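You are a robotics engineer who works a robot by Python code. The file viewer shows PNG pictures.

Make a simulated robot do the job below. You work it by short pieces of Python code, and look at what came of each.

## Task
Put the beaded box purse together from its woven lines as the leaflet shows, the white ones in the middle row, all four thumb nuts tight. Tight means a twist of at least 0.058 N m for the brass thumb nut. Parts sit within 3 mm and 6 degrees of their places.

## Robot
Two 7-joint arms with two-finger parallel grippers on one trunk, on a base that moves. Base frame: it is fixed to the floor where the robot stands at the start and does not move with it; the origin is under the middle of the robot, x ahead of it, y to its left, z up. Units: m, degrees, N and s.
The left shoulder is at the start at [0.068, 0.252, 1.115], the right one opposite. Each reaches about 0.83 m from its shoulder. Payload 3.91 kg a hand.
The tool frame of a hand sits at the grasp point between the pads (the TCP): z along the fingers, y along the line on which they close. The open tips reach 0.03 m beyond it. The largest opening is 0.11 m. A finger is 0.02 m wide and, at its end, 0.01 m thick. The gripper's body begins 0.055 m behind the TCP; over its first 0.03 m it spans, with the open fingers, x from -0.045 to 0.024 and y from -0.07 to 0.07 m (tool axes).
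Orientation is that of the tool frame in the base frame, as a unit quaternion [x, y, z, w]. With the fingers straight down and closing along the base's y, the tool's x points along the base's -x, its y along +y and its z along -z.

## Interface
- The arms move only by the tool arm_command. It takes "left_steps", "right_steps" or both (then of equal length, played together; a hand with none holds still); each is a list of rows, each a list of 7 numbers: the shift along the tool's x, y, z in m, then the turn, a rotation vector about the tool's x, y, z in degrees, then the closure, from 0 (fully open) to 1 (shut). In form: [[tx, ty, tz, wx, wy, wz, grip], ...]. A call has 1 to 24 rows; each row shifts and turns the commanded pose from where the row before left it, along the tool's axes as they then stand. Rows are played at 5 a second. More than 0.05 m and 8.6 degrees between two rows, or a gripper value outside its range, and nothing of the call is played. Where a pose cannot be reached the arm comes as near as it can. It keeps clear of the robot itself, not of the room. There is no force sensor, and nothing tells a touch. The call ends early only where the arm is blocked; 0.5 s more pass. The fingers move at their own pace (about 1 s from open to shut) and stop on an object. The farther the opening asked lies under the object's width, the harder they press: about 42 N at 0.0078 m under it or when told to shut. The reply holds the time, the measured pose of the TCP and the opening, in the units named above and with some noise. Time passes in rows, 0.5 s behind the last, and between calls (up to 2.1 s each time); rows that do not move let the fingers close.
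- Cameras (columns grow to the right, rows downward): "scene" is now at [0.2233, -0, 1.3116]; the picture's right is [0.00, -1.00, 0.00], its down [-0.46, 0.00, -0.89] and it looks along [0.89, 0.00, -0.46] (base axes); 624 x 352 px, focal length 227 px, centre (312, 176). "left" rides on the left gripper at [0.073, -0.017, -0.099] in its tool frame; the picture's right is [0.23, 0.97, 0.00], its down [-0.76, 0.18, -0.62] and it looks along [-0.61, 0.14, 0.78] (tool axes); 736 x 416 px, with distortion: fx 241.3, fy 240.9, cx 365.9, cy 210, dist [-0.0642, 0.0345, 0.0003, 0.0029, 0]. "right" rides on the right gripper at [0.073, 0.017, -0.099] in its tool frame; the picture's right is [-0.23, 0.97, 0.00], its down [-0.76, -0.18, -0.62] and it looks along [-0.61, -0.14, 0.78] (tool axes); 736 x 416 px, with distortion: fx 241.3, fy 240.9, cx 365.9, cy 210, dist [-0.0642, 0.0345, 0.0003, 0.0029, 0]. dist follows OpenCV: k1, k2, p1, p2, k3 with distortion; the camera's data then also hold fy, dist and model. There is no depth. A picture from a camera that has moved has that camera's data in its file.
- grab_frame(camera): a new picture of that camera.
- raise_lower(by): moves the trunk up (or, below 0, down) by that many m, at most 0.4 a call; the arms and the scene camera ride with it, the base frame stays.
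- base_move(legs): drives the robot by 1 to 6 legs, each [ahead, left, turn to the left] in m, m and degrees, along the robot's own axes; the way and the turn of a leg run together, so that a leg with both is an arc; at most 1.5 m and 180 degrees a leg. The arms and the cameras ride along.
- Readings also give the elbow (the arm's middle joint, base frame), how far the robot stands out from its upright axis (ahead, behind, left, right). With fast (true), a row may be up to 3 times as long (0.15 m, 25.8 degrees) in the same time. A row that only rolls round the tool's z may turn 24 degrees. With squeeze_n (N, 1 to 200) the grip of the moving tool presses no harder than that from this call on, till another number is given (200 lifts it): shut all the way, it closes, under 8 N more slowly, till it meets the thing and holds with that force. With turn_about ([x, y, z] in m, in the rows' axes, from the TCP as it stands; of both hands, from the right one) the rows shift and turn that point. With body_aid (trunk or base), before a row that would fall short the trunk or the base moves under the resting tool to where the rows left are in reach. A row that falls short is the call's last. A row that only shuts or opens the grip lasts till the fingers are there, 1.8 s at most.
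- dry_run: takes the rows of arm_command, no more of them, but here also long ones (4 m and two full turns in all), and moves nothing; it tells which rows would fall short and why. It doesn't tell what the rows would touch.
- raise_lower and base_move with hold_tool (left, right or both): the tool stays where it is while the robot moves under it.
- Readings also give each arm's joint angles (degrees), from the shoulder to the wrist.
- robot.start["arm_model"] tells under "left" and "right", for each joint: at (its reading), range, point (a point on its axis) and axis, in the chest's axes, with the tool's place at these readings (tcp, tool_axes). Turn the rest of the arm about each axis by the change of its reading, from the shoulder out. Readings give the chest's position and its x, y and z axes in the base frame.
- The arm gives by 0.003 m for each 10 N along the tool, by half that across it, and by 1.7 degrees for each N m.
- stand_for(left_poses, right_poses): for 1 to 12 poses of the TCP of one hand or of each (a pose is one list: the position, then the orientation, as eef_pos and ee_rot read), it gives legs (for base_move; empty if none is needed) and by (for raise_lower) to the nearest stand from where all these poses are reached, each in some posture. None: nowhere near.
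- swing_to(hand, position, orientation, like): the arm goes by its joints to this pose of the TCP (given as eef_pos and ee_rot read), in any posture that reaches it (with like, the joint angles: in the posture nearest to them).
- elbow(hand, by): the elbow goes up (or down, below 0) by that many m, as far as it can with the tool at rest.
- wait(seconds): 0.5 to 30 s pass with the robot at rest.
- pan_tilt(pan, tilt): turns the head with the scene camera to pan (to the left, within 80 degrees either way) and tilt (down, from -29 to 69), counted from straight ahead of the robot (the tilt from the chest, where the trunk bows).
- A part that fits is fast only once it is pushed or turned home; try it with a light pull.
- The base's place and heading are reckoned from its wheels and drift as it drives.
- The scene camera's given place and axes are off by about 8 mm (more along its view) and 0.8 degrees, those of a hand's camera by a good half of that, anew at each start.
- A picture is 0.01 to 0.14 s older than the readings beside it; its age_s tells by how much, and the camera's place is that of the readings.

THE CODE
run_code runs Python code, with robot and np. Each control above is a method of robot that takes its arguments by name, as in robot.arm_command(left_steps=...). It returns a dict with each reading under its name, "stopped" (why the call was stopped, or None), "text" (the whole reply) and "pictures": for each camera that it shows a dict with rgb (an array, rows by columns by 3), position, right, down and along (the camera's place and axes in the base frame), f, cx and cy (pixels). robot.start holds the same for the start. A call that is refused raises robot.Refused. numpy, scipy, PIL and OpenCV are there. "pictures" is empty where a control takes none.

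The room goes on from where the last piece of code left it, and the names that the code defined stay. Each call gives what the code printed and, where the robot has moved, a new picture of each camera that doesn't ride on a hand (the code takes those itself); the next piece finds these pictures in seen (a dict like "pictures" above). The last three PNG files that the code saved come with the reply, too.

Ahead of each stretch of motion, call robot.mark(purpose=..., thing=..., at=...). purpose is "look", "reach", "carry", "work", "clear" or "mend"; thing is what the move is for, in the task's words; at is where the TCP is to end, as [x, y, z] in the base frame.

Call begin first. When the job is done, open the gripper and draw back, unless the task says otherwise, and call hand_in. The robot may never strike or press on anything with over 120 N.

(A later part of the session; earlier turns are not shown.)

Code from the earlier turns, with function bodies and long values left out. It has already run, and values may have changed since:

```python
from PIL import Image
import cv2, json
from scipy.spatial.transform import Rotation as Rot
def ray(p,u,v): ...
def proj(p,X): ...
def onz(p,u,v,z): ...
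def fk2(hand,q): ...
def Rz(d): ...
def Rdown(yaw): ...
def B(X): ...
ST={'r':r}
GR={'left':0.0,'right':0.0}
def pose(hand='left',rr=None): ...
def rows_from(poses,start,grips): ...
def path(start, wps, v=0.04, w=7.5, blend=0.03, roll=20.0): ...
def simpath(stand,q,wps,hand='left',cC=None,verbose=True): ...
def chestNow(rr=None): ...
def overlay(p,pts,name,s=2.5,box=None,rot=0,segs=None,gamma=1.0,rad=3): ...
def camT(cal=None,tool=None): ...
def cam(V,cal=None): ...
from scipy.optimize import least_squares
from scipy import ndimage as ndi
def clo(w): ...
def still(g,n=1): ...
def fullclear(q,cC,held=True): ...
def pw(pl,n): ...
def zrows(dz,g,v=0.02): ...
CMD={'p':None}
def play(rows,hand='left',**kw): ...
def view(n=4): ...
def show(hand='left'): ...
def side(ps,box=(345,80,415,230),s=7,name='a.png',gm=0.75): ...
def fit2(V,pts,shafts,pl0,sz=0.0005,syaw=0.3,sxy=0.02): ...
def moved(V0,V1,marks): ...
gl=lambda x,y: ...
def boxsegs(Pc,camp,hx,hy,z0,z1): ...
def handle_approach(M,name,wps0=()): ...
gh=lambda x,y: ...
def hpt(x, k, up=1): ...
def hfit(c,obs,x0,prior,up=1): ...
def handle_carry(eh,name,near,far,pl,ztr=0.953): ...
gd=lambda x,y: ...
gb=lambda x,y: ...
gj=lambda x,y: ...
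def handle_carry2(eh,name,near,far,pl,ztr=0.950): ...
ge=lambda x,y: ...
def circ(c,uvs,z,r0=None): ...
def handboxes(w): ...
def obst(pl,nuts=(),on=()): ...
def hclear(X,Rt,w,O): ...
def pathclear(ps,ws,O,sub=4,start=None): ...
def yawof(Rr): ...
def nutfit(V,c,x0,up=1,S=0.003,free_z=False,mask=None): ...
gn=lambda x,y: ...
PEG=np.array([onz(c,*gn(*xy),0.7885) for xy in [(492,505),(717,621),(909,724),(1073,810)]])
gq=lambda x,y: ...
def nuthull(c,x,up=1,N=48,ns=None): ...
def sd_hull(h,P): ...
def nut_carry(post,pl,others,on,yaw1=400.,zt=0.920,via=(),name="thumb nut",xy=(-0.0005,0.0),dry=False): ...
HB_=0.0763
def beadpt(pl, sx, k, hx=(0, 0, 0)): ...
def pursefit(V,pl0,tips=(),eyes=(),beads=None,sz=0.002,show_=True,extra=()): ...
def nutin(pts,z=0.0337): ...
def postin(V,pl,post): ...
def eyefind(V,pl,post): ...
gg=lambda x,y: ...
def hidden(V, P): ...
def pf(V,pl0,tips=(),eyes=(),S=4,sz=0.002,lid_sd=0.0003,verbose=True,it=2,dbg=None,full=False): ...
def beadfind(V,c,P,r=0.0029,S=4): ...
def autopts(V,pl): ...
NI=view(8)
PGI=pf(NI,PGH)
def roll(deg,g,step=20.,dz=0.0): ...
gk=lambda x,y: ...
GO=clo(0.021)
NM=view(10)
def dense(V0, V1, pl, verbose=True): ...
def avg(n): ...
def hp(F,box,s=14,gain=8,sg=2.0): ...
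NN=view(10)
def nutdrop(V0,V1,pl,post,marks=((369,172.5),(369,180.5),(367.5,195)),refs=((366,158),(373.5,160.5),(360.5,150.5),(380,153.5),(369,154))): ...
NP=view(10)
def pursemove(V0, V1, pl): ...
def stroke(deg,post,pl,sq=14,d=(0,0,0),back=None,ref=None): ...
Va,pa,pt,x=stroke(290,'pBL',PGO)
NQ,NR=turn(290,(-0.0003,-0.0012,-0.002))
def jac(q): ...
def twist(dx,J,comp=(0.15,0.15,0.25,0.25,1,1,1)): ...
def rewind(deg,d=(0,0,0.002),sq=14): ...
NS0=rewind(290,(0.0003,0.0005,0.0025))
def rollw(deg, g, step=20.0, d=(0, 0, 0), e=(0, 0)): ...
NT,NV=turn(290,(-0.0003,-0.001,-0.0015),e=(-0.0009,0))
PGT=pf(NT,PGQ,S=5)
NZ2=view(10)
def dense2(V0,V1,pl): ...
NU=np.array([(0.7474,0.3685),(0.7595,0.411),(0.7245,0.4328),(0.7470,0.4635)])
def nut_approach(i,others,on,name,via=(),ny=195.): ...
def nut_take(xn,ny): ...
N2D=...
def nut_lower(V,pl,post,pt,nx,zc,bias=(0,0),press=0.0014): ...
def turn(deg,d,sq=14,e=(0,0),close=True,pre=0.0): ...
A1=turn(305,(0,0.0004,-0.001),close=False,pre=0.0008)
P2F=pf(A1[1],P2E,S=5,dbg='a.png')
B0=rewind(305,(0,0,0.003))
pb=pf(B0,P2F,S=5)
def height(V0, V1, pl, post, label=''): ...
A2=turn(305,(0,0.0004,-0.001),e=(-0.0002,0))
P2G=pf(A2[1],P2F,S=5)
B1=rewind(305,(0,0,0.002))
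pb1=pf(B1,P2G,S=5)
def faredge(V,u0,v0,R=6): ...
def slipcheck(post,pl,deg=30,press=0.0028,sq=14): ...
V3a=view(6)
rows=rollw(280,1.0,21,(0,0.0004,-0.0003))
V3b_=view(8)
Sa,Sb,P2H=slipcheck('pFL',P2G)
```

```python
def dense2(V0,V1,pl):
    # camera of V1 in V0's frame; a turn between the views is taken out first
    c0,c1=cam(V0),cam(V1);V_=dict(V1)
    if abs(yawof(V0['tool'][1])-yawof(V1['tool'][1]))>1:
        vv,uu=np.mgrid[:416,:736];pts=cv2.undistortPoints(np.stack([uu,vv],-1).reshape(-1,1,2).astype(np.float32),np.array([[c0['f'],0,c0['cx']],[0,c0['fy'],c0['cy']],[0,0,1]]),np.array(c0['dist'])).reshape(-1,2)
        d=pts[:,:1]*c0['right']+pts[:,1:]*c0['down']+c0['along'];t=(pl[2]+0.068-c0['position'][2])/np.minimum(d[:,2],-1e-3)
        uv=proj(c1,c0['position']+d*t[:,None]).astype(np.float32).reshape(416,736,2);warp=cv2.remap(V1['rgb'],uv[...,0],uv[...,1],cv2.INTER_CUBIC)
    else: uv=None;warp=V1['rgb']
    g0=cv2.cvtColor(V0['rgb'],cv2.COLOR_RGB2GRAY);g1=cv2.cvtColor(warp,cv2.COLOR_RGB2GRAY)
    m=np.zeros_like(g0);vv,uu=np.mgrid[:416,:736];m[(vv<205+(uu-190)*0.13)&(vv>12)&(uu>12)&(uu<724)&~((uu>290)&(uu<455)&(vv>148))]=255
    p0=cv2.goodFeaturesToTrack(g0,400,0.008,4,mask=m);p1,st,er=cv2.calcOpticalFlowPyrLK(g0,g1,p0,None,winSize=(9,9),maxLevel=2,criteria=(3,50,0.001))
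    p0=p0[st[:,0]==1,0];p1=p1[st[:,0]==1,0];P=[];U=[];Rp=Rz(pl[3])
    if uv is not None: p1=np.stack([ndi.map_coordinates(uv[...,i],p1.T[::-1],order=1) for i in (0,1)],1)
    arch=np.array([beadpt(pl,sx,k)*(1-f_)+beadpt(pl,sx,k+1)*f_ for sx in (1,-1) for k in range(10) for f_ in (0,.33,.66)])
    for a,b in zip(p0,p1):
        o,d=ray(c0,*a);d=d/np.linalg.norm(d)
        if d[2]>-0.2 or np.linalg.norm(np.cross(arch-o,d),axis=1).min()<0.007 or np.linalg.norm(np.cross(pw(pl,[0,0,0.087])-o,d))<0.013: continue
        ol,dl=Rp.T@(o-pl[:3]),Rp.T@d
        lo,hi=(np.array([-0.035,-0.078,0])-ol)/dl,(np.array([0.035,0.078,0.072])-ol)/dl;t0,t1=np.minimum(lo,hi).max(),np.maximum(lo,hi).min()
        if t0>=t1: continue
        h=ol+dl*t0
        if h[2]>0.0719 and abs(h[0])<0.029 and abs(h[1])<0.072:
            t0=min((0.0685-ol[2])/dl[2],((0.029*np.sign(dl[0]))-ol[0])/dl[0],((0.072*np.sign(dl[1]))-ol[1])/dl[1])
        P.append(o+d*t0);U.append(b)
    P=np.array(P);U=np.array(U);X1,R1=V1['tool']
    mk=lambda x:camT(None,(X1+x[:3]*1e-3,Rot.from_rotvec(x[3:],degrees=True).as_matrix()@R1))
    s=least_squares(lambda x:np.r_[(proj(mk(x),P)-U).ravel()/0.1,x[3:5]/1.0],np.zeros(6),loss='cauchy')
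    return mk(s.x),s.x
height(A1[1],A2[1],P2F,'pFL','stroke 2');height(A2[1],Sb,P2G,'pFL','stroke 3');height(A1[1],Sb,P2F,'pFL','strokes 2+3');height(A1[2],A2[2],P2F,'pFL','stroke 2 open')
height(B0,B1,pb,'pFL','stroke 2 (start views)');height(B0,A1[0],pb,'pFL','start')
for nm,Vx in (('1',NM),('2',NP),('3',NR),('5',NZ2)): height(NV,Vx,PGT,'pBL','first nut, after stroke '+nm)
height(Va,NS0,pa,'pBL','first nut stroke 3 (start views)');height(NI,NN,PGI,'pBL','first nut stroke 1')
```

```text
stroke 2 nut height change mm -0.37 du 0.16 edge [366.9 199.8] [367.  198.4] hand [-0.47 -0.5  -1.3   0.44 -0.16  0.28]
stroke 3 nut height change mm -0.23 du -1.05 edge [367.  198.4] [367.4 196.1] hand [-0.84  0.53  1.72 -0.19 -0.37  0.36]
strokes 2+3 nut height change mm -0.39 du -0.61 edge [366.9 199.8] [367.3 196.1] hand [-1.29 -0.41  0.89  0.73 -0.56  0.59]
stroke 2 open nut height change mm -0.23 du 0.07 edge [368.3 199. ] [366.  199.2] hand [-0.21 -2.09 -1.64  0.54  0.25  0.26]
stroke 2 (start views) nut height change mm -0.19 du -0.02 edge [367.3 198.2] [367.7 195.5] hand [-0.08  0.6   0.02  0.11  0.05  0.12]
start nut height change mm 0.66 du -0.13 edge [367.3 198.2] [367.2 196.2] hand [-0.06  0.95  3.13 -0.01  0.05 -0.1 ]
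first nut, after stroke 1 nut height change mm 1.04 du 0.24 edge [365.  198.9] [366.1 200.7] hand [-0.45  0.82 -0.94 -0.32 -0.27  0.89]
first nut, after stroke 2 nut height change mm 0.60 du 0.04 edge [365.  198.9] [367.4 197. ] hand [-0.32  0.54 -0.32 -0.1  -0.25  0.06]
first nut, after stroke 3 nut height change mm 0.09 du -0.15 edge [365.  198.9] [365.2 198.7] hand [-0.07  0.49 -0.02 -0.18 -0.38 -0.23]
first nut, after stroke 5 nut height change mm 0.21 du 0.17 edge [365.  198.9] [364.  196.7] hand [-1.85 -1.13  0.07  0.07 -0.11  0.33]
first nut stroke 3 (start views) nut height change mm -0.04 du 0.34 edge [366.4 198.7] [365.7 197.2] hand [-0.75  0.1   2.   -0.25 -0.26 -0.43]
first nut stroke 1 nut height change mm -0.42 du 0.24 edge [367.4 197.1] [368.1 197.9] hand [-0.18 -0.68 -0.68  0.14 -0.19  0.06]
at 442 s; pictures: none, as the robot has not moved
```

```python
play(zrows(-0.0048,1.0,0.0025)+still(1.0),squeeze_n=14);show();Sc=view(12)
V_=dict(Sc);V_['tool']=Sb['tool'];dense(Sb,V_,P2H)
print(faredge(Sb,367,197),faredge(Sc,367,197))
c0=cam(Sb);T=np.array([(240,22),(226,3),(258,8)],float)
print('tray corner moved px',moved(Sb,Sc,[(250,12)]))
side([Sb,Sc],box=(200,0,440,210),s=3.3,name='b.png',gm=0.7)
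```

```text
t 443.0 cmd [0.601  0.4368 0.8954] 135.00 | read-cmd mm [-3.  -3.7  1.2] deg [ 0.02  0.11 -0.34] w 0.0142 q [30, 131, -127, 107, 44, 39, -147] clear 0.091 0.074
all hand moved mm [0.33 0.05 0.53] deg [-0.408  0.145 -0.053] sd yaw 0.010 n 141 med px 0.11
purse hand moved mm [-0.12  0.3  -0.1 ] deg [-0.775 -0.372  0.016] sd yaw 0.012 n 133 med px 0.09
(np.float64(367.3596128668208), np.float64(196.09090408081283)) (np.float64(367.38204289603175), np.float64(196.0333816772865))
marks moved [[2.25, 0.0]]
tray corner moved px [np.float64(2.25)]
at 443 s; pictures: scene, b.png
```

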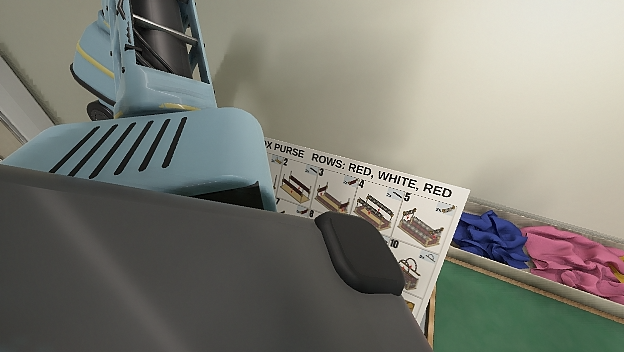

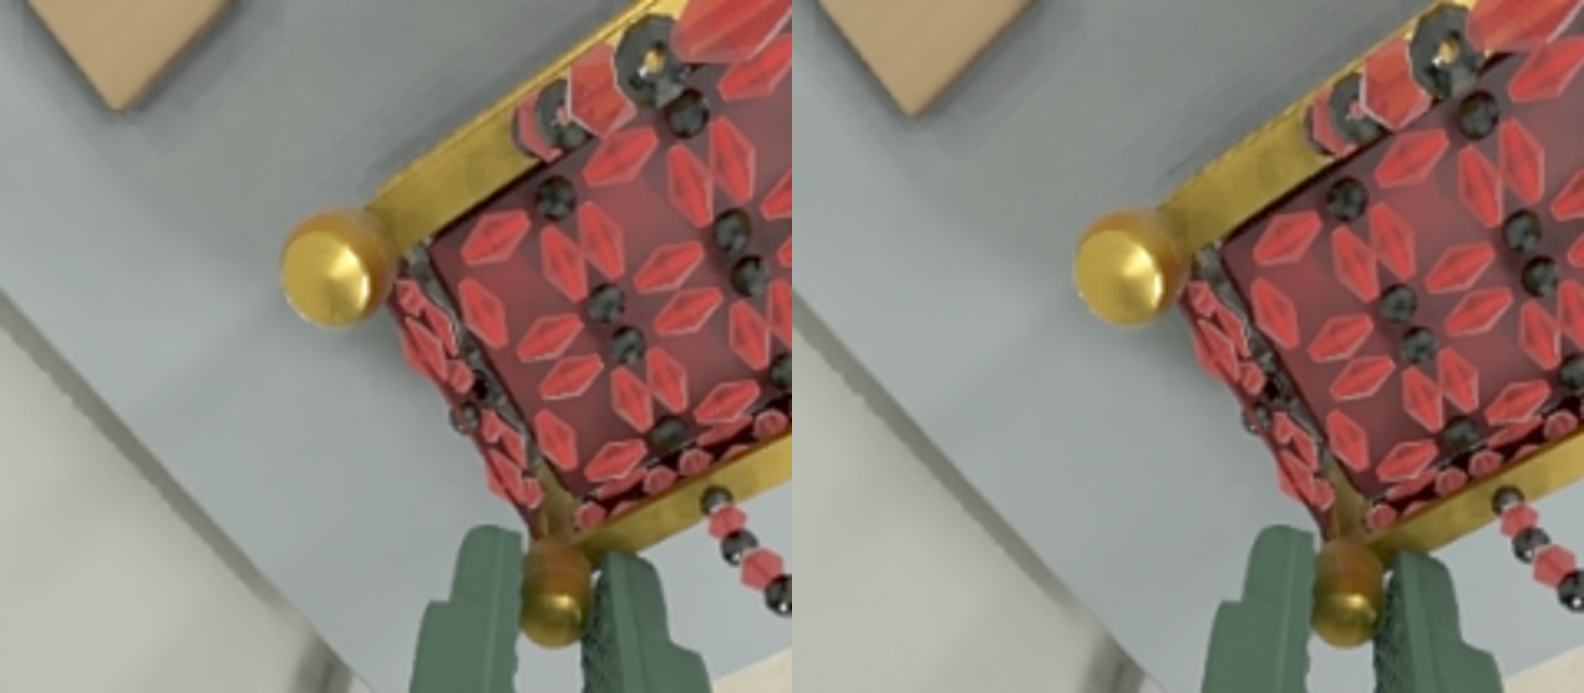

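```python
play(zrows(0.003,1.0,0.0015)+still(1.0),squeeze_n=14);show();Sd=view(12);Sd['F']=avg(80)
V_=dict(Sd);V_['tool']=Sb['tool'];dense(Sb,V_,P2H)
def streak(V,s=12,gain=14):
    F=V.get('F',V['rgb'].astype(np.float32));u,v=faredge(V,367,197.5);g=np.log(F[...,0]+F[...,1]+10)
    g=cv2.getRectSubPix(g.astype(np.float32),(27,37),(float(u),float(v-15)));h=cv2.GaussianBlur(g,(1,0),sigmaX=0.01,sigmaY=1.0) ;h=h-cv2.GaussianBlur(h,(0,1),sigmaX=1.3,sigmaY=0.01)
    return cv2.resize(np.clip(128+gain*200*h,0,255).astype(np.uint8),None,fx=s,fy=s,interpolation=cv2.INTER_CUBIC)
Image.fromarray(np.vstack([np.hstack([streak(v) for v in row]) for row in ([V3a,V3b_,Sa,Sb,Sd],[N2D,A1[0],A1[1],A2[0],A2[1]])])).save('a.png')
```

```text
t 444.0 cmd [0.601  0.4368 0.8924] 135.00 | read-cmd mm [-2.5 -3.   2.1] deg [ 0.02  0.11 -0.34] w 0.0142 q [30, 130, -127, 107, 44, 38, -147] clear 0.090 0.072
noise 5.53
all hand moved mm [ 0.08 -0.04  0.14] deg [-0.044 -0.058  0.115] sd yaw 0.009 n 141 med px 0.08
purse hand moved mm [-0.11  0.04 -0.1 ] deg [-0.159 -0.304  0.131] sd yaw 0.008 n 133 med px 0.07
at 444 s; pictures: scene, a.png
```

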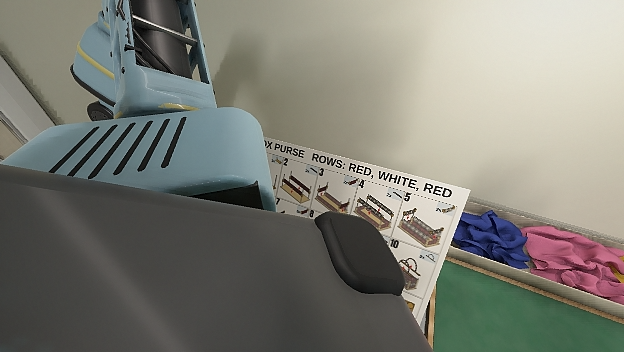

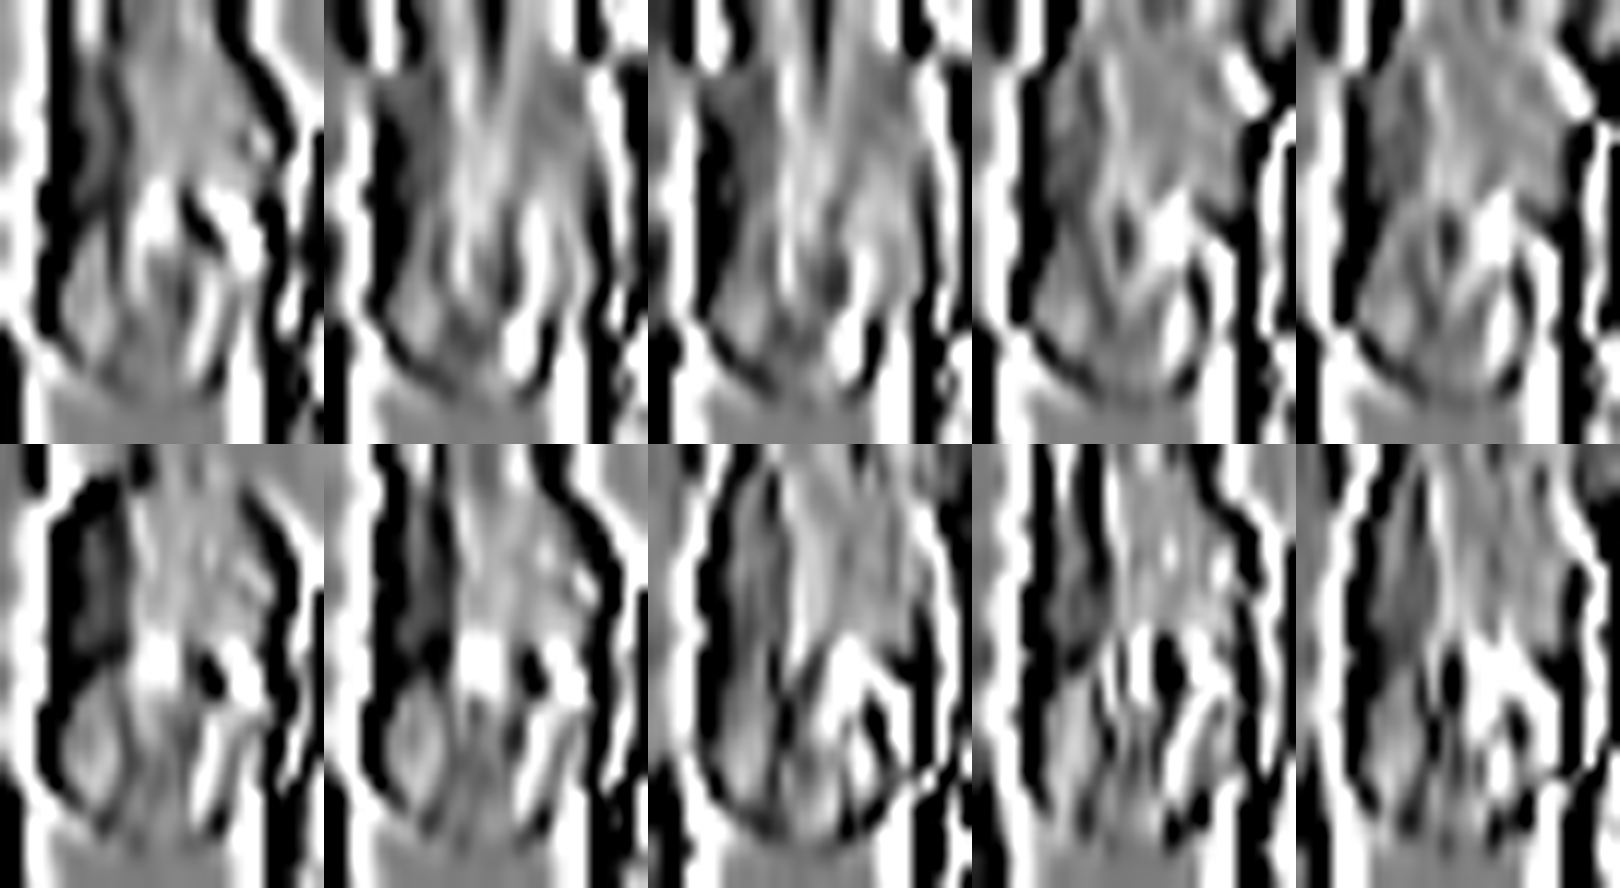

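```python
def fine(V,s=12,gain=40,lab=''):
    F=V.get('F',V['rgb'].astype(np.float32));u,v=faredge(V,367,197.5);g=np.log(F[...,0]+F[...,1]+10).astype(np.float32)
    h=g-cv2.GaussianBlur(g,(0,0),0.7);u0,v0=int(round(u))-13,int(round(v))-33;h=h[v0:v0+36,u0:u0+27]
    im=cv2.resize(np.clip(128+gain*200*h,0,255).astype(np.uint8),None,fx=s,fy=s,interpolation=cv2.INTER_LANCZOS4);cv2.putText(im,lab,(5,20),0,0.7,255,2);return im
rows_=[[(V3a,'3 start'),(V3b_,'3 280'),(Sb,'3 310'),(Sd,'3 310 avg'),(A2[2],'2 end open')],[(A1[0],'1 start'),(A1[1],'1 end'),(A2[0],'2 start'),(A2[1],'2 end'),(A1[2],'1 end open')]]
Image.fromarray(np.vstack([np.hstack([fine(v,lab=l_) for v,l_ in row]) for row in rows_])).save('a.png')
```

```text
at 444 s; pictures: a.png
```

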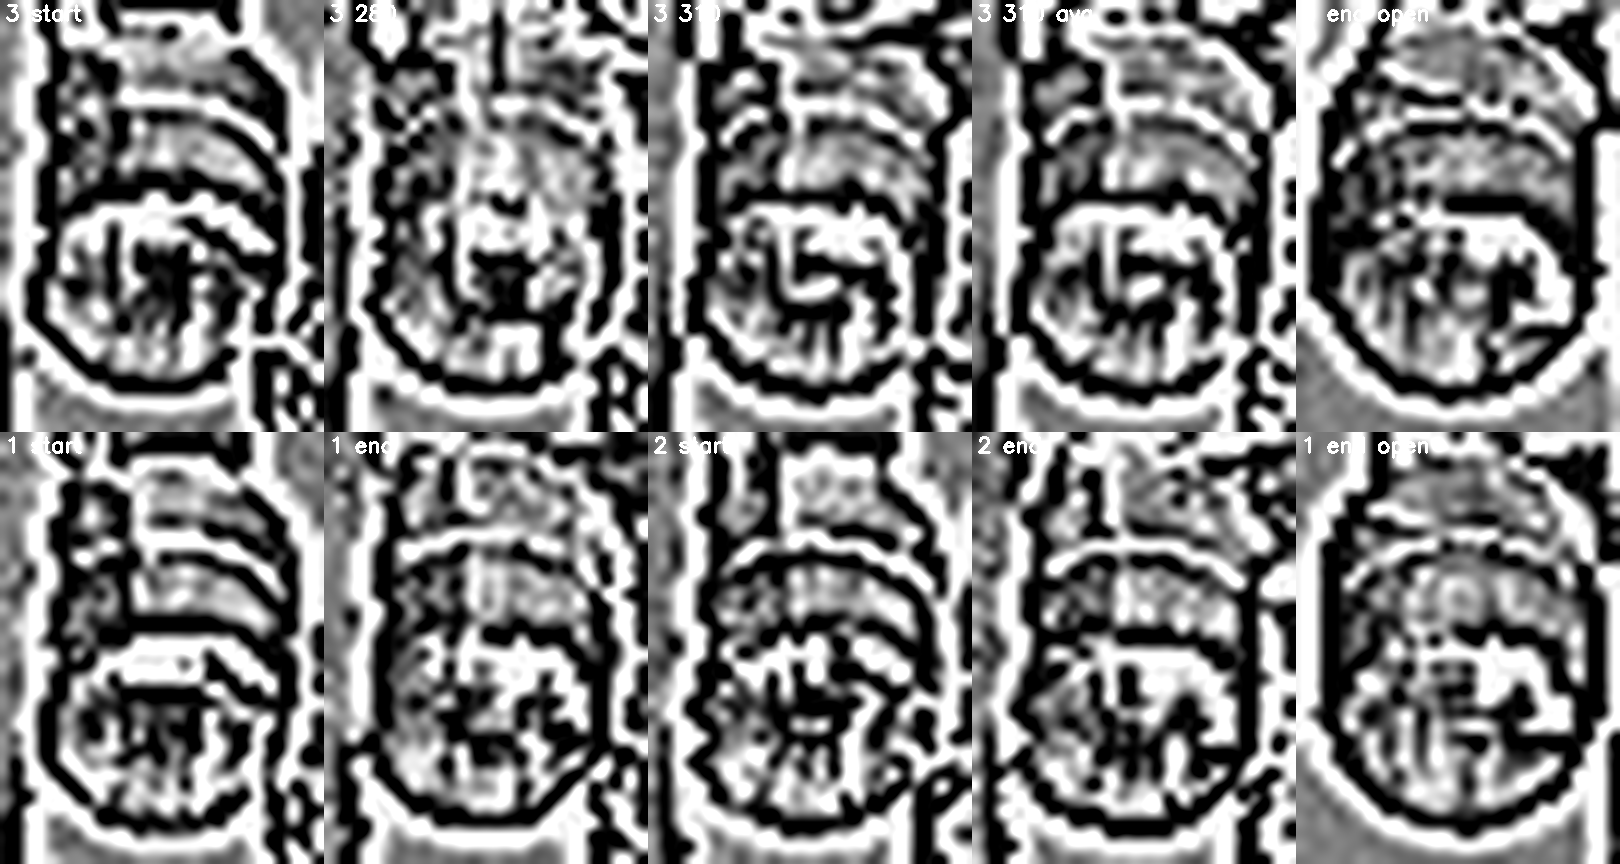

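```python
play([[0,0,0,0,0,0,GO]],squeeze_n=14);A3o=view(10)
B2=rewind(305,(0,-0.0004,0.0015));show()
pb2=pf(B2,P2H,S=5);pt=postin(B2,pb2,'pFL');height(B1,B2,pb1,'pFL','stroke 3 (start views)')
print('edge',faredge(B2,367,197))
if abs(pt[0])>0.002 or abs(pt[1]-0.0005)>0.002 or not 0.0255<pt[2]<0.029: raise RuntimeError('check')
play([[0,0,0,0,0,0,1.0]],squeeze_n=14);V4a=view(8);print(ST['r']['left_width'])
play(rollw(260,1.0,21,(0,0.0004,-0.0003),e=(pt[0]*0.7,0)),squeeze_n=14);show();V4b=view(8);print(faredge(V4a,367,197),faredge(V4b,367,197))
Sa,Sb,P2H=slipcheck('pFL',P2H,deg=45,press=0.0042)
side([V4a,V4b,Sa,Sb],box=(340,140,400,210),s=6.5,name='b.png',gm=0.7)
```

```text
t 447.9 cmd [0.601  0.4364 0.8939] 80.00 | read-cmd mm [-1.9 -1.5  1.4] deg [ 0.09 -0.07 -0.02] w 0.0212 q [-14, 116, -112, 107, 77, 64, 140] clear 0.093 0.080
purse [ 0.6291  0.3607  0.7836 -2.3586] sd [0.31 0.22 0.35 0.28] n 17 med res 0.44 out 1 extras [ 0.  -0.2  0.   0.1  0.2  0.8  1.7  0.4 -0.5]
post tip in tool frame [-0.41  0.82 26.87]
stroke 3 (start views) nut height change mm -0.51 du -0.58 edge [367.7 195.5] [366.6 196. ] hand [-0.78 -1.17  0.22  0.12 -0.19  0.47]
edge (np.float64(366.5632200426058), np.float64(196.03270502636428))
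0.0145
t 452.5 cmd [0.6013 0.4371 0.8936] 180.00 | read-cmd mm [-2.  -1.9  1.6] deg [-0.28  0.17 -0.54] w 0.0145 q [19, 126, -125, 106, 57, 46, -111] clear 0.089 0.071
(np.float64(367.0854614933368), np.float64(196.04882108369856)) (np.float64(367.9799688570831), np.float64(196.43808016365873))
t 453.0 cmd [0.6013 0.4371 0.8894] 180.00 | read-cmd mm [-2.  -1.9  5.7] deg [-0.11 -0.03 -0.41] w 0.0145 q [19, 125, -125, 106, 57, 46, -111] clear 0.090 0.072
t 454.4 cmd [0.6013 0.4371 0.8894] 135.00 | read-cmd mm [-2.7 -2.9  2.6] deg [ 0.23 -0.04 -0.18] w 0.0145 q [29, 130, -127, 107, 47, 39, -149] clear 0.091 0.073
post tip in tool frame [-1.16 -0.02 26.63]
post tip in tool frame [-0.82  0.49 24.25]
hand sank: readings 3.1 mm, pictures 2.4 mm; nut edge in hand [368.  196.5] [367.1 197.7]
at 454 s; pictures: scene, b.png
```

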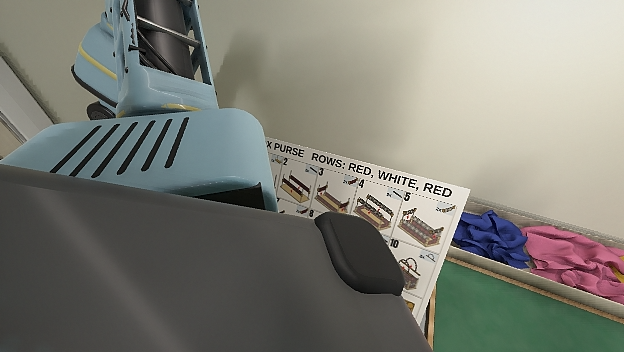

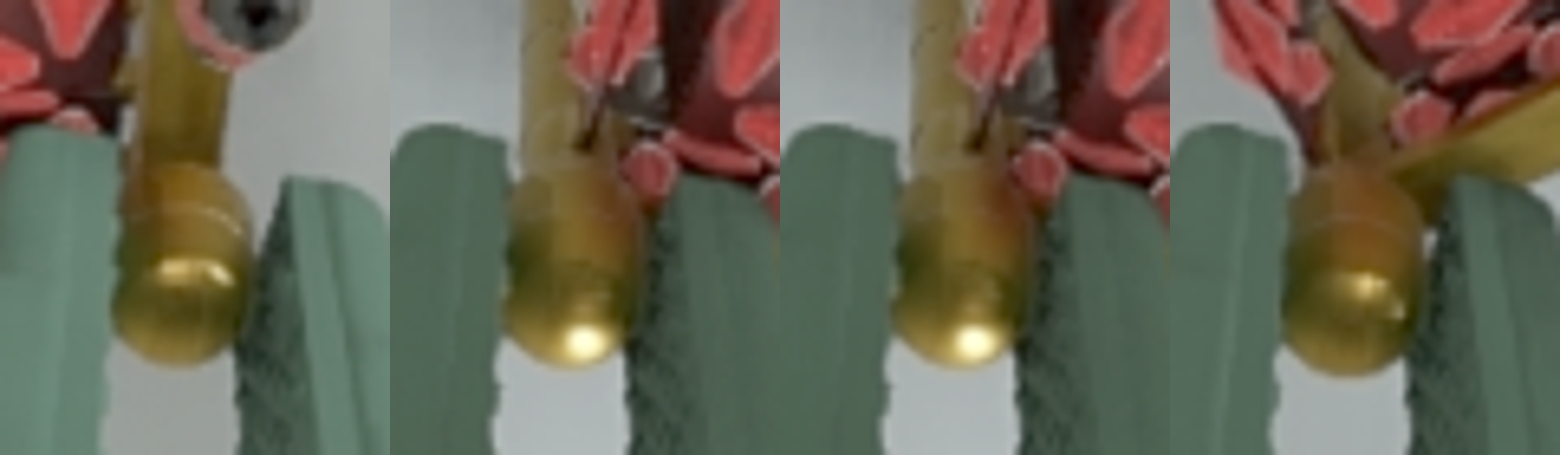

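```python
PF=np.array([0.6293,0.3605,0.7830,-2.2])
robot.mark(purpose="clear",thing="second thumb nut",at=list(B(CMD['p'][0]+[0,0,0.028])))
play([[0,0,-0.001,0,0,0,GO]]+still(GO),squeeze_n=200)
c0=CMD['p'][0].copy();P=pw(PF,'pBL');O=obst(PF,[NU[0],NU[1]],['pBL','pFL'])
ps=path(CMD['p'],[(c0+[0,0,0.026],Rdown(135)),([c0[0]+0.012,c0[1]+0.002,0.921],Rdown(147)),([P[0]-0.006,P[1]+0.002,0.921],Rdown(198)),([P[0],P[1],0.915],Rdown(205))],v=0.02,w=8.2,blend=0.006)
print(pathclear(ps,[0.021]*len(ps),O))
rows=rows_from(ps,CMD['p'],[GO]*len(ps))+still(GO,2)
d=robot.dry_run(left_steps=rows);print(d['text'][:200])
if 'every row is in reach' in d['text']:
    robot.mark(purpose="reach",thing="first thumb nut, for its last turn",at=list(B([P[0],P[1],0.894])))
    play(rows);show();R1=view(8)
    x,s_=nutfit(R1,cam(R1),np.r_[P[:2],0.8585]);print((x*1e3).round(1),P*1e3,s_)
    h=nuthull(cam(R1),x);overlay(R1,[proj(cam(R1),pw(PF,n_))[0] for n_ in ['cBL','cBR','cFL','pFL']],'a.png',box=(220,40,560,260),s=4,segs=[np.vstack([h,h[:1]])])
```

```text
[(1, 'o3'), (2, 'o3'), (10, 'o3'), (12, 'o3'), (14, 'o3'), (18, 'o3'), (18, 'o3'), (14, 'o3'), (13, 'o3'), (11, 'o3'), (9, 'o0')]
every row is in reach
t 458.5 cmd [0.6642 0.4342 0.915 ] 205.00 | read-cmd mm [-2.5 -2.1  1.8] deg [-0.1   0.21 -0.29] w 0.0211 q [5, 126, -115, 100, 57, 54, -76] clear 0.094 0.065
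[661.3 431.2 858.5] [664.1555 434.2163 866.5   ] 0.207004576921463
at 459 s; pictures: scene, a.png
```

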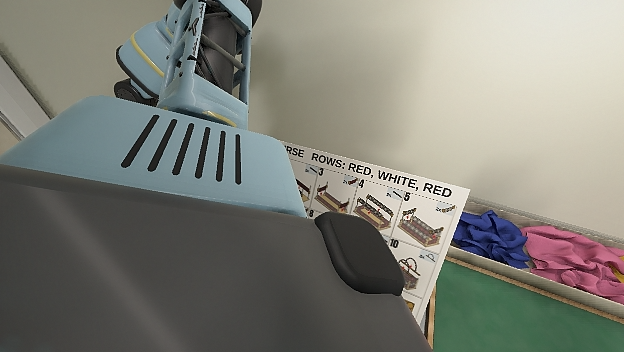

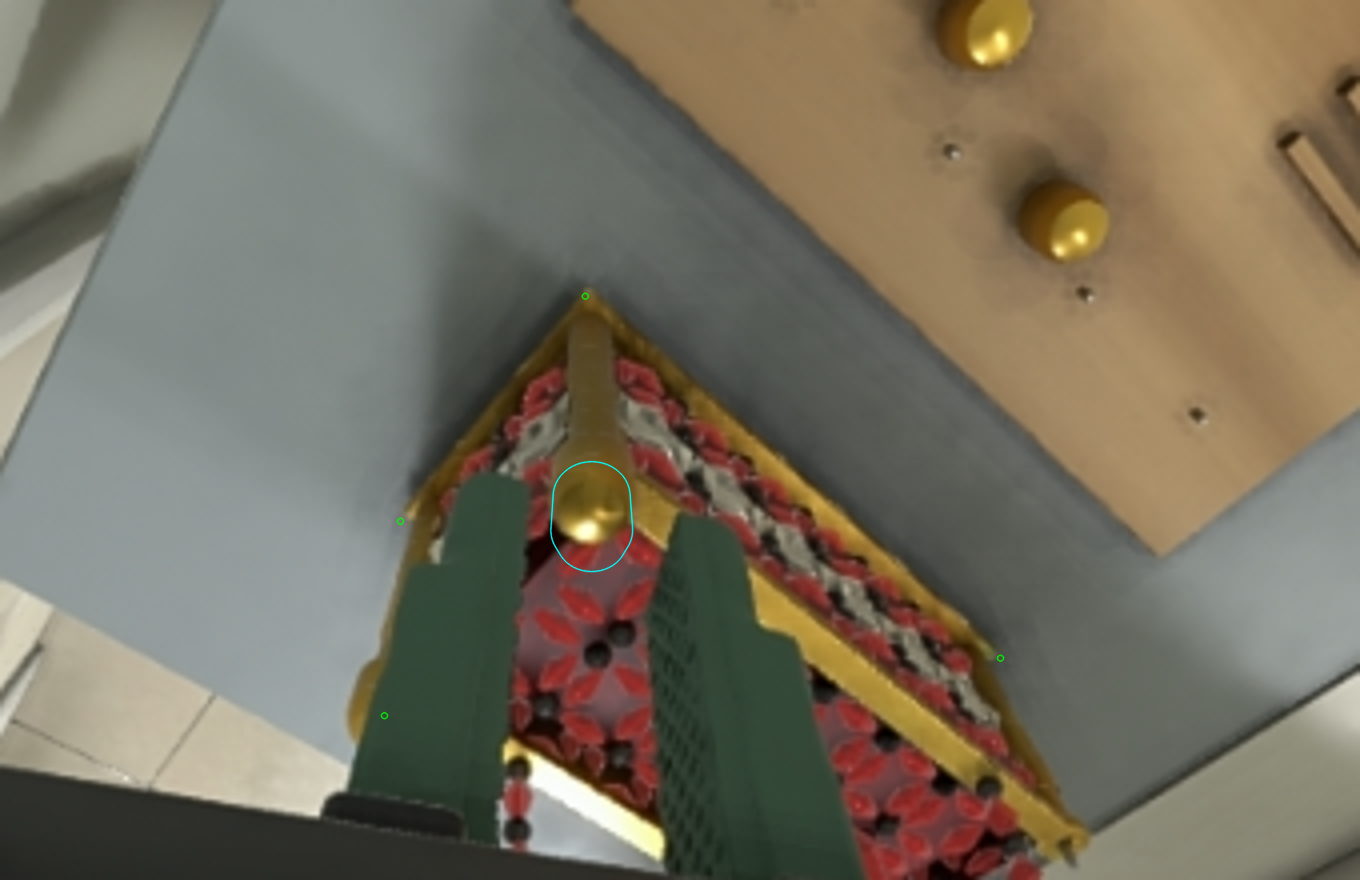

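```python
gr=lambda x,y:(220+x/4-0.5,40+y/4-0.5)
PR=fit2(R1,[('cBL',gr(587,290)),('cFL',gr(403,517)),('cBR',gr(997,654))],[],PF,sz=0.001,syaw=0.5);pt=postin(R1,PR,'pBL')
c=cam(R1);E=onz(c,*gr(590,545),PR[2]+HB_+0.016)+R1['tool'][1]@[0.0059,0,0];print('by far edge',(R1['tool'][1].T@(E-R1['tool'][0])*1e3).round(2))
t2=R1['tool'][1].T@(E-R1['tool'][0]);m=(pt[:2]+t2[:2])/2-[-0.0002,0.0004];print(m*1e3)
if np.abs(m).max()<0.003:
    play([[float(m[0]),float(m[1]),0.003,0,0,0,GO]]+zrows(pt[2]-0.0272-0.003,GO,0.007)+still(GO));show();R2_=view(8)
    print(faredge(R2_,367,195));side([R1,R2_],box=(335,140,405,210),s=10,name='b.png',gm=0.7)
```

```text
plate [ 0.6301  0.3609  0.7821 -2.3401] sd [0.53 0.42 0.89 0.25] {'cBL': [0.0, 0.2], 'cFL': [-0.4, -0.2], 'cBR': [0.9, 0.2]}
post tip in tool frame [ 1.04  0.15 49.35]
by far edge [ 1.25  1.39 40.55]
[1.3407 0.3662]
t 460.0 cmd [0.6655 0.4345 0.8928] 205.00 | read-cmd mm [-1.7 -4.7  0.3] deg [-0.2   0.16 -0.41] w 0.0211 q [6, 124, -113, 100, 58, 51, -76] clear 0.094 0.065
(np.float64(374.477904351982), np.float64(196.98986032063576))
at 460 s; pictures: scene, b.png
```

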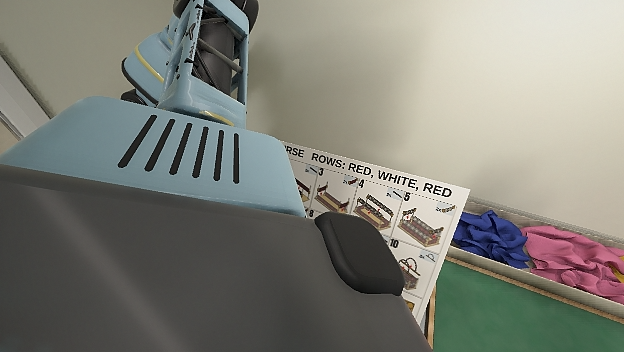

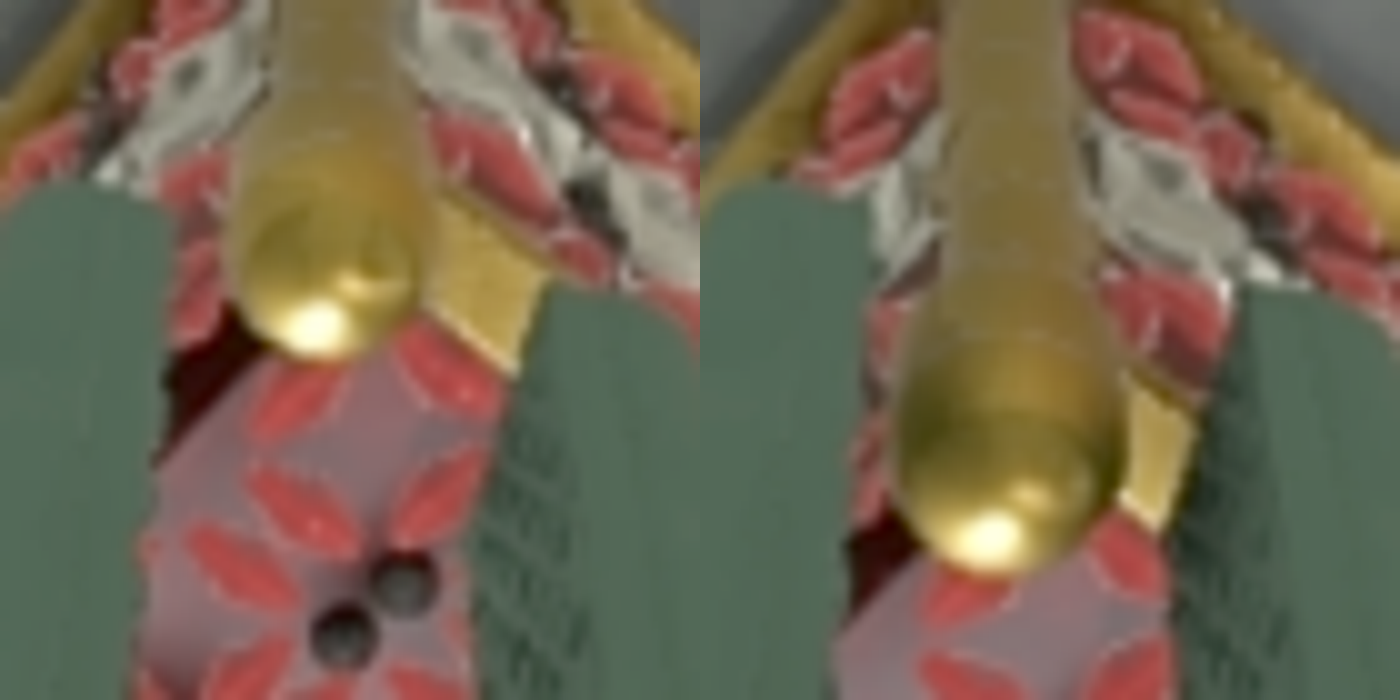

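```python
robot.mark(purpose="work",thing="first thumb nut, last turn",at=list(B(CMD['p'][0])))
play([[0,-0.0008,0,0,0,0,1.0]]+still(1.0,3),squeeze_n=14);print(ST['r']['left_width'])
play(rollw(60,1.0,15),squeeze_n=14);show();R3=view(8)
Sa1,Sb1,PR2=slipcheck('pBL',PR,deg=45,press=0.004)
side([R2_,R3,Sa1,Sb1],box=(340,140,400,210),s=6.5,name='b.png',gm=0.7)
```

```text
0.0142
t 463.0 cmd [0.6652 0.4352 0.8928] 145.00 | read-cmd mm [-2.3 -2.9  1.3] deg [-0.22  0.13 -0.67] w 0.0142 q [18, 126, -116, 100, 48, 45, -130] clear 0.091 0.072
t 463.4 cmd [0.6652 0.4352 0.8888] 145.00 | read-cmd mm [-2.3 -2.9  4.8] deg [-0.23  0.02 -0.67] w 0.0142 q [18, 126, -116, 99, 48, 44, -130] clear 0.092 0.073
t 464.9 cmd [0.6652 0.4352 0.8888] 100.00 | read-cmd mm [-2.3 -3.9  2.7] deg [ 0.05  0.1  -0.41] w 0.0145 q [32, 131, -118, 100, 30, 37, -162] clear 0.094 0.081
post tip in tool frame [-0.61  0.67 26.35]
post tip in tool frame [-0.33 -0.41 23.41]
hand sank: readings 2.1 mm, pictures 2.9 mm; nut edge in hand [367.2 196.6] [366.9 199.1]
at 465 s; pictures: scene, b.png
```

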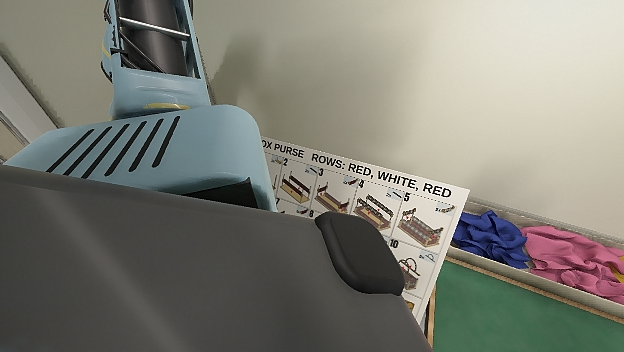

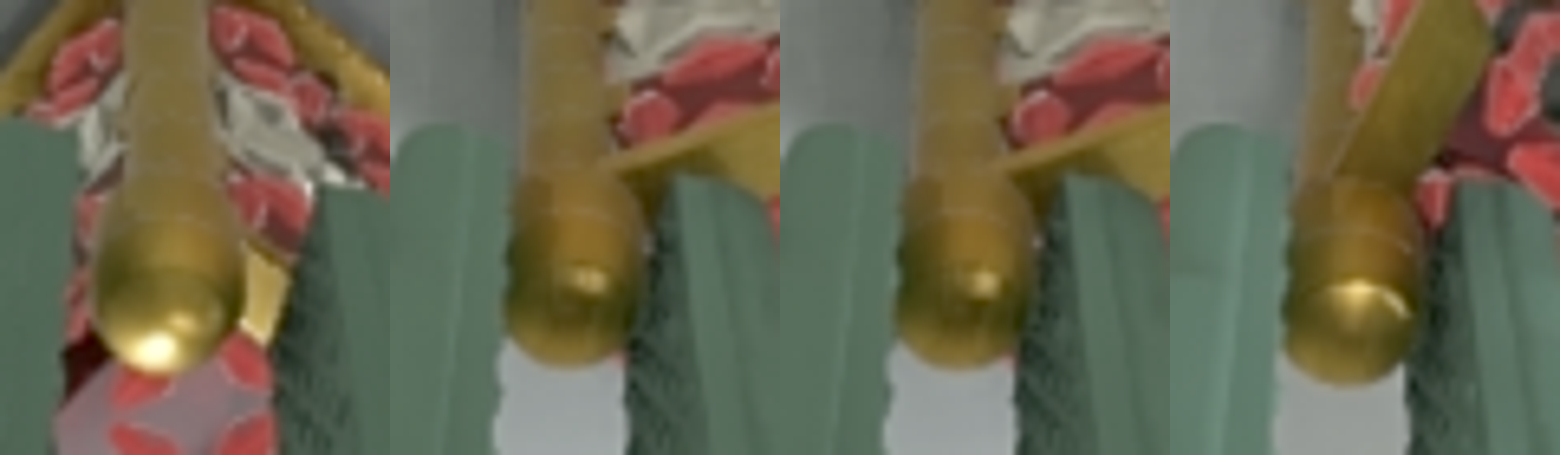

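```python
PF=np.array([0.6298,0.3607,0.7828,-2.3])
robot.mark(purpose="clear",thing="first thumb nut",at=list(B(CMD['p'][0]+[0,0,0.028])))
play([[0,0,-0.001,0,0,0,GO]]+still(GO),squeeze_n=200)
def nut_approach(i,others,on,name,via=(),ny=195.,w=0.026):
    n=NU[i];c=CMD['p'][0].copy();y0=yawof(CMD['p'][1]);O=obst(PF,others,on)
    wps=[(c+[0,0,0.028],Rdown(y0))]+[(np.array(v[:3]),Rdown(v[3])) for v in via]+[([n[0]-0.002,n[1],0.892],Rdown(ny-4)),([n[0],n[1],0.856],Rdown(ny))]
    ps=path(CMD['p'],wps,v=0.026,w=8.2,blend=0.01);g1=clo(w)
    gs=[GR['left']]*2+[g1]*(len(ps)-2);cl=pathclear(ps,[0.021]*2+[w]*(len(ps)-2),O);print(cl)
    if min(cl[2:])[0]<6: raise RuntimeError('clear')
    rows=rows_from(ps,CMD['p'],gs)+still(g1,2)
    d=robot.dry_run(left_steps=rows[:24])
    if 'every row is in reach' not in d['text']: print(d['text']);raise RuntimeError('reach')
    robot.mark(purpose="reach",thing=name,at=list(B([n[0],n[1],0.818])))
    play(rows,squeeze_n=200);show();V=view(8)
    x,s_=nutfit(V,cam(V),np.r_[n,0.7845]);print('nut',(x*1e3).round(1),round(s_,2))
    h=nuthull(cam(V),x);overlay(V,[proj(cam(V),p_)[0] for p_ in PEG],'a.png',box=(280,70,480,220),s=6,segs=[np.vstack([h,h[:1]])])
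    return V,x
N3A,xn=nut_approach(1,[NU[0]],['pBL','pFL'],"third thumb nut",via=[(0.685,0.434,0.923,122),(0.735,0.42,0.918,170)])
```

```text
[(1, 'o3'), (3, 'o3'), (12, 'o3'), (12, 'o3'), (14, 'o3'), (16, 'o3'), (21, 'o3'), (27, 'o3'), (34, 'o3'), (41, 'o6'), (41, 'o6'), (44, 'o6'), (50, 'o6'), (38, 'o3'), (28, 'o3')]
t 469.1 cmd [0.7595 0.411  0.856 ] 195.00 | read-cmd mm [-2.8 -3.5  1.5] deg [-0.02 -0.26 -0.29] w 0.0261 q [-1, 121, -97, 89, 51, 47, -68] clear 0.095 0.098
nut [761.4 411.6 784.5] 0.35
at 469 s; pictures: scene, a.png
```

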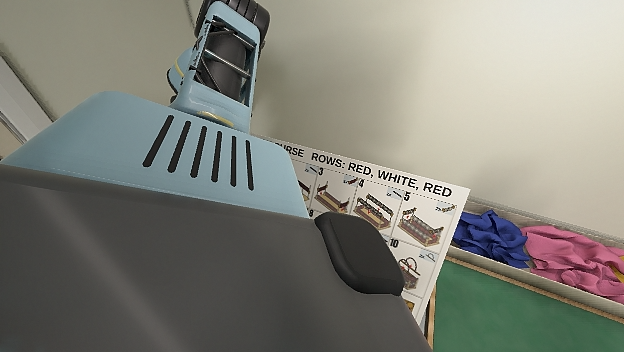

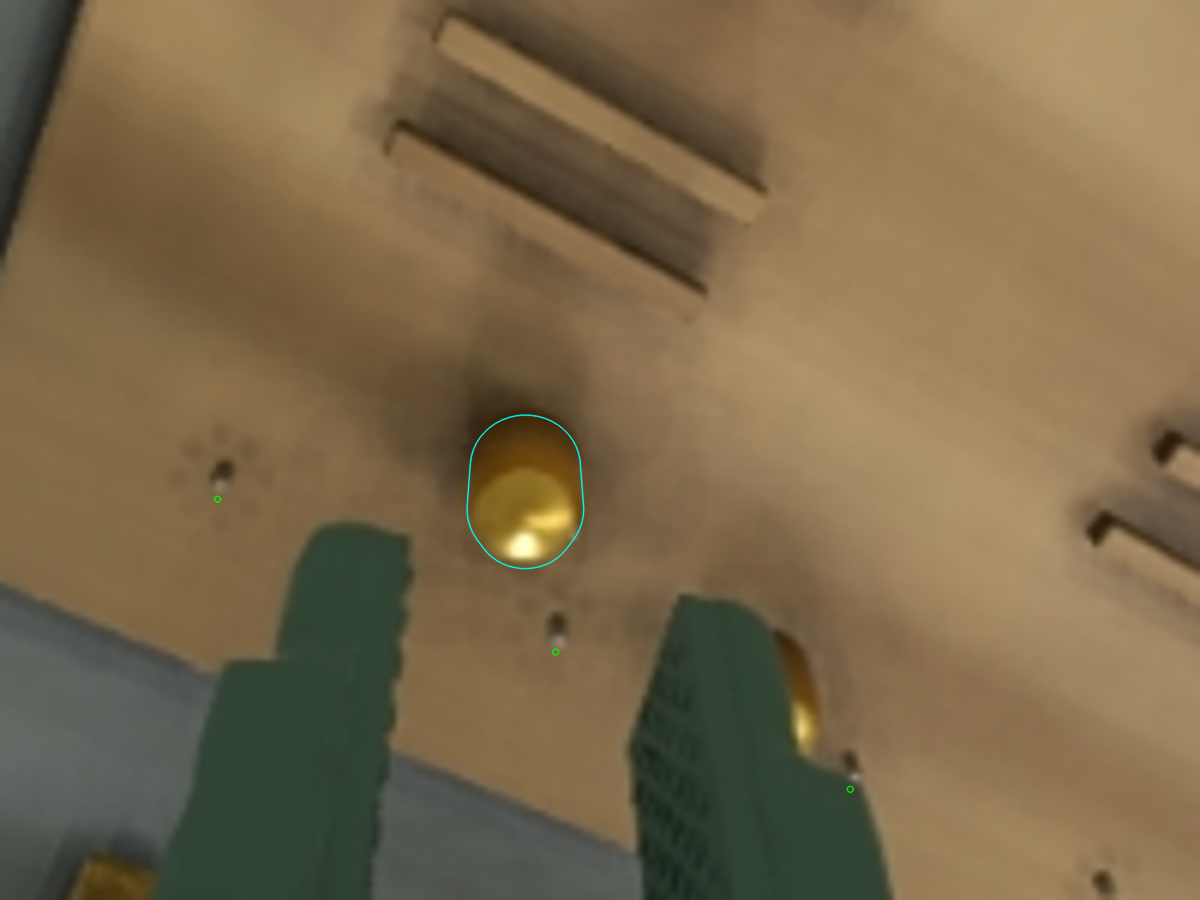

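```python
N3C=nut_take(xn+[-0.0002,0.0001,0],195.)
ps=nut_carry('pFR',PF,[NU[0]],['pBL','pFL'],yaw1=440.,zt=0.921,via=[(0.75,0.36,0.912),(0.715,0.30,0.922),(0.66,0.277,0.927)],xy=(0.0,0.0004),dry=True)
q=np.array(ST['r']['left_joint angles']);cC=chestNow()
simpath(None,q,[('%d'%i,X,Rr) for i,(X,Rr) in enumerate(ps) if i%4==3 or i==len(ps)-1],cC=cC)
```

```text
t 470.2 cmd [0.7613 0.4122 0.818 ] 195.00 | read-cmd mm [-2.2 -2.8  1.9] deg [-0.07 -0.15 -0.4 ] w 0.0261 q [0, 117, -93, 87, 51, 43, -68] clear 0.084 0.098
before closing [ 0.19 -0.61 33.7 ] 0.39
t 471.4 cmd [0.7613 0.4122 0.818 ] 195.00 | read-cmd mm [-2.2 -2.8  2.1] deg [-0.07 -0.15 -0.4 ] w 0.0144 q [0, 117, -93, 87, 51, 43, -68] clear 0.084 0.097
33 rows, least clearance (19, 'o3')
Traceback (most recent call last):
  File "code316", line 4, in <module>
    simpath(None,q,[('%d'%i,X,Rr) for i,(X,Rr) in enumerate(ps) if i%4==3 or i==len(ps)-1],cC=cC)
    ~~~~~~~^^^^^^^^^^^^^^^^^^^^^^^^^^^^^^^^^^^^^^^^^^^^^^^^^^^^^^^^^^^^^^^^^^^^^^^^^^^^^^^^^^^^^^
  File "code25", line 17, in simpath
    ps=path(cur,[(Xw,Rw)],v=0.02,w=8);qs=simik(hand,q,[(C.T@(x-c),C.T@r_) for x,r_ in ps]);q=qs[-1];cur=ps[-1]
                                         ~~~~~^^^^^^^^^^^^^^^^^^^^^^^^^^^^^^^^^^^^^^^^^^^^
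  File "code15", line 12, in simik
    X,Rt,J=jac(hand,q);e=np.r_[Xt-X,Rot.from_matrix(Rg@Rt.T).as_rotvec()]
           ~~~^^^^^^^^
TypeError: jac() takes 1 positional argument but 2 were given
at 471 s; pictures: scene, a.png
```

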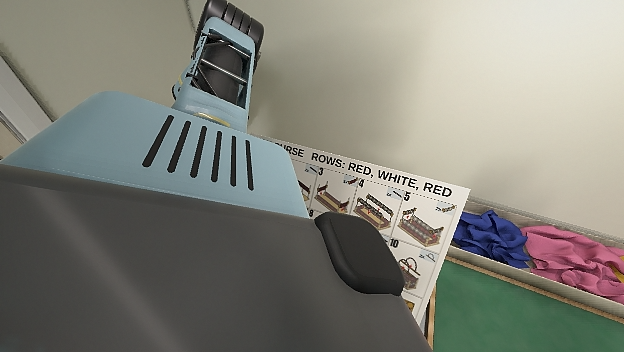

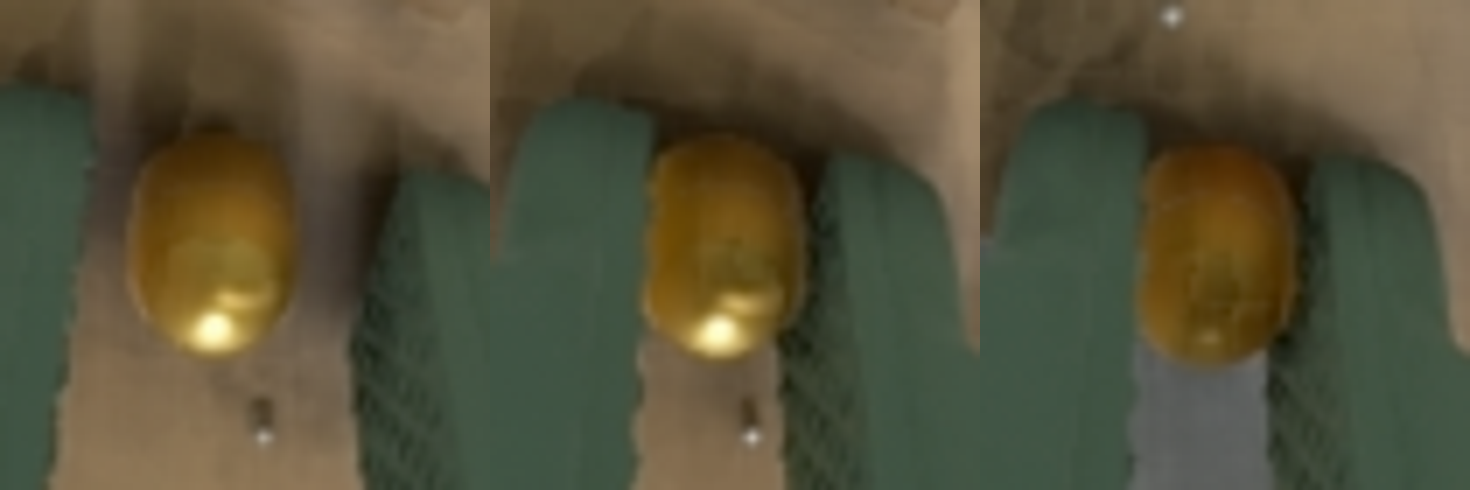

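```python
def jac(hand,q):
    X,Rt,_,_=fk2(hand,q);J=np.zeros((6,7));h=1e-3
    for i in range(7):
        q2=np.array(q,float);q2[i]+=h;X2,R2,_,_=fk2(hand,q2)
        J[:3,i]=(X2-X)/np.radians(h);J[3:,i]=Rot.from_matrix(R2@Rt.T).as_rotvec()/np.radians(h)
    return X,Rt,J
w_,l_,qe=simpath(None,q,[('%d'%i,X,Rr) for i,(X,Rr) in enumerate(ps) if i%4==3 or i==len(ps)-1],cC=cC)
print(fullclear(qe,cC,False)[2],ps[-1][0])
simpath(None,qe,[('d',ps[-1][0]-[0,0,0.028],80),('r1',ps[-1][0]-[0,0,0.028],340),('r2',ps[-1][0]-[0,0,0.028],240),('r3',ps[-1][0]-[0,0,0.028],135)],cC=cC)
```

```text
   3 cl 0.086 lim 22 sw 129 [-3, 125, -99, 90, 52, 53, -57] [0.7  0.16 1.26]
   7 cl 0.093 lim 16 sw 134 [-10, 131, -96, 98, 58, 54, -29] [0.71 0.12 1.26]
   11 cl 0.074 lim 11 sw 138 [-17, 136, -94, 106, 64, 56, 0] [0.72 0.08 1.27]
   15 cl 0.060 lim 6 sw 143 [-22, 141, -93, 114, 69, 58, 28] [0.72 0.04 1.26]
   19 cl 0.053 lim 3 sw 147 [-26, 144, -93, 121, 74, 61, 55] [0.73 0.02 1.26]
   23 cl 0.051 lim 2 sw 151 [-29, 145, -95, 128, 77, 63, 80] [0.73 0.01 1.25]
   27 cl 0.052 lim 2 sw 154 [-31, 142, -98, 133, 79, 66, 105] [0.73 0.02 1.24]
   31 cl 0.055 lim 5 sw 156 [-32, 139, -99, 135, 82, 67, 131] [0.74 0.04 1.23]
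   32 cl 0.056 lim 8 sw 156 [-32, 138, -99, 136, 83, 68, 134] [0.74 0.04 1.22]
[0.5952 0.287  0.921 ] [0.5952 0.287  0.921 ]
   d cl 0.039 lim 8 sw 154 [-32, 136, -94, 135, 87, 64, 132] [0.74 0.05 1.22]
   r1 cl 0.039 lim 9 sw 152 [-30, 136, -95, 135, 87, 62, 32] [0.74 0.06 1.23]
   r2 cl 0.043 lim 9 sw 149 [-26, 136, -96, 135, 86, 59, -68] [0.73 0.06 1.24]
   r3 cl 0.047 lim 9 sw 145 [-22, 136, -97, 135, 84, 55, -173] [0.73 0.07 1.25]
at 471 s; pictures: none, as the robot has not moved
```

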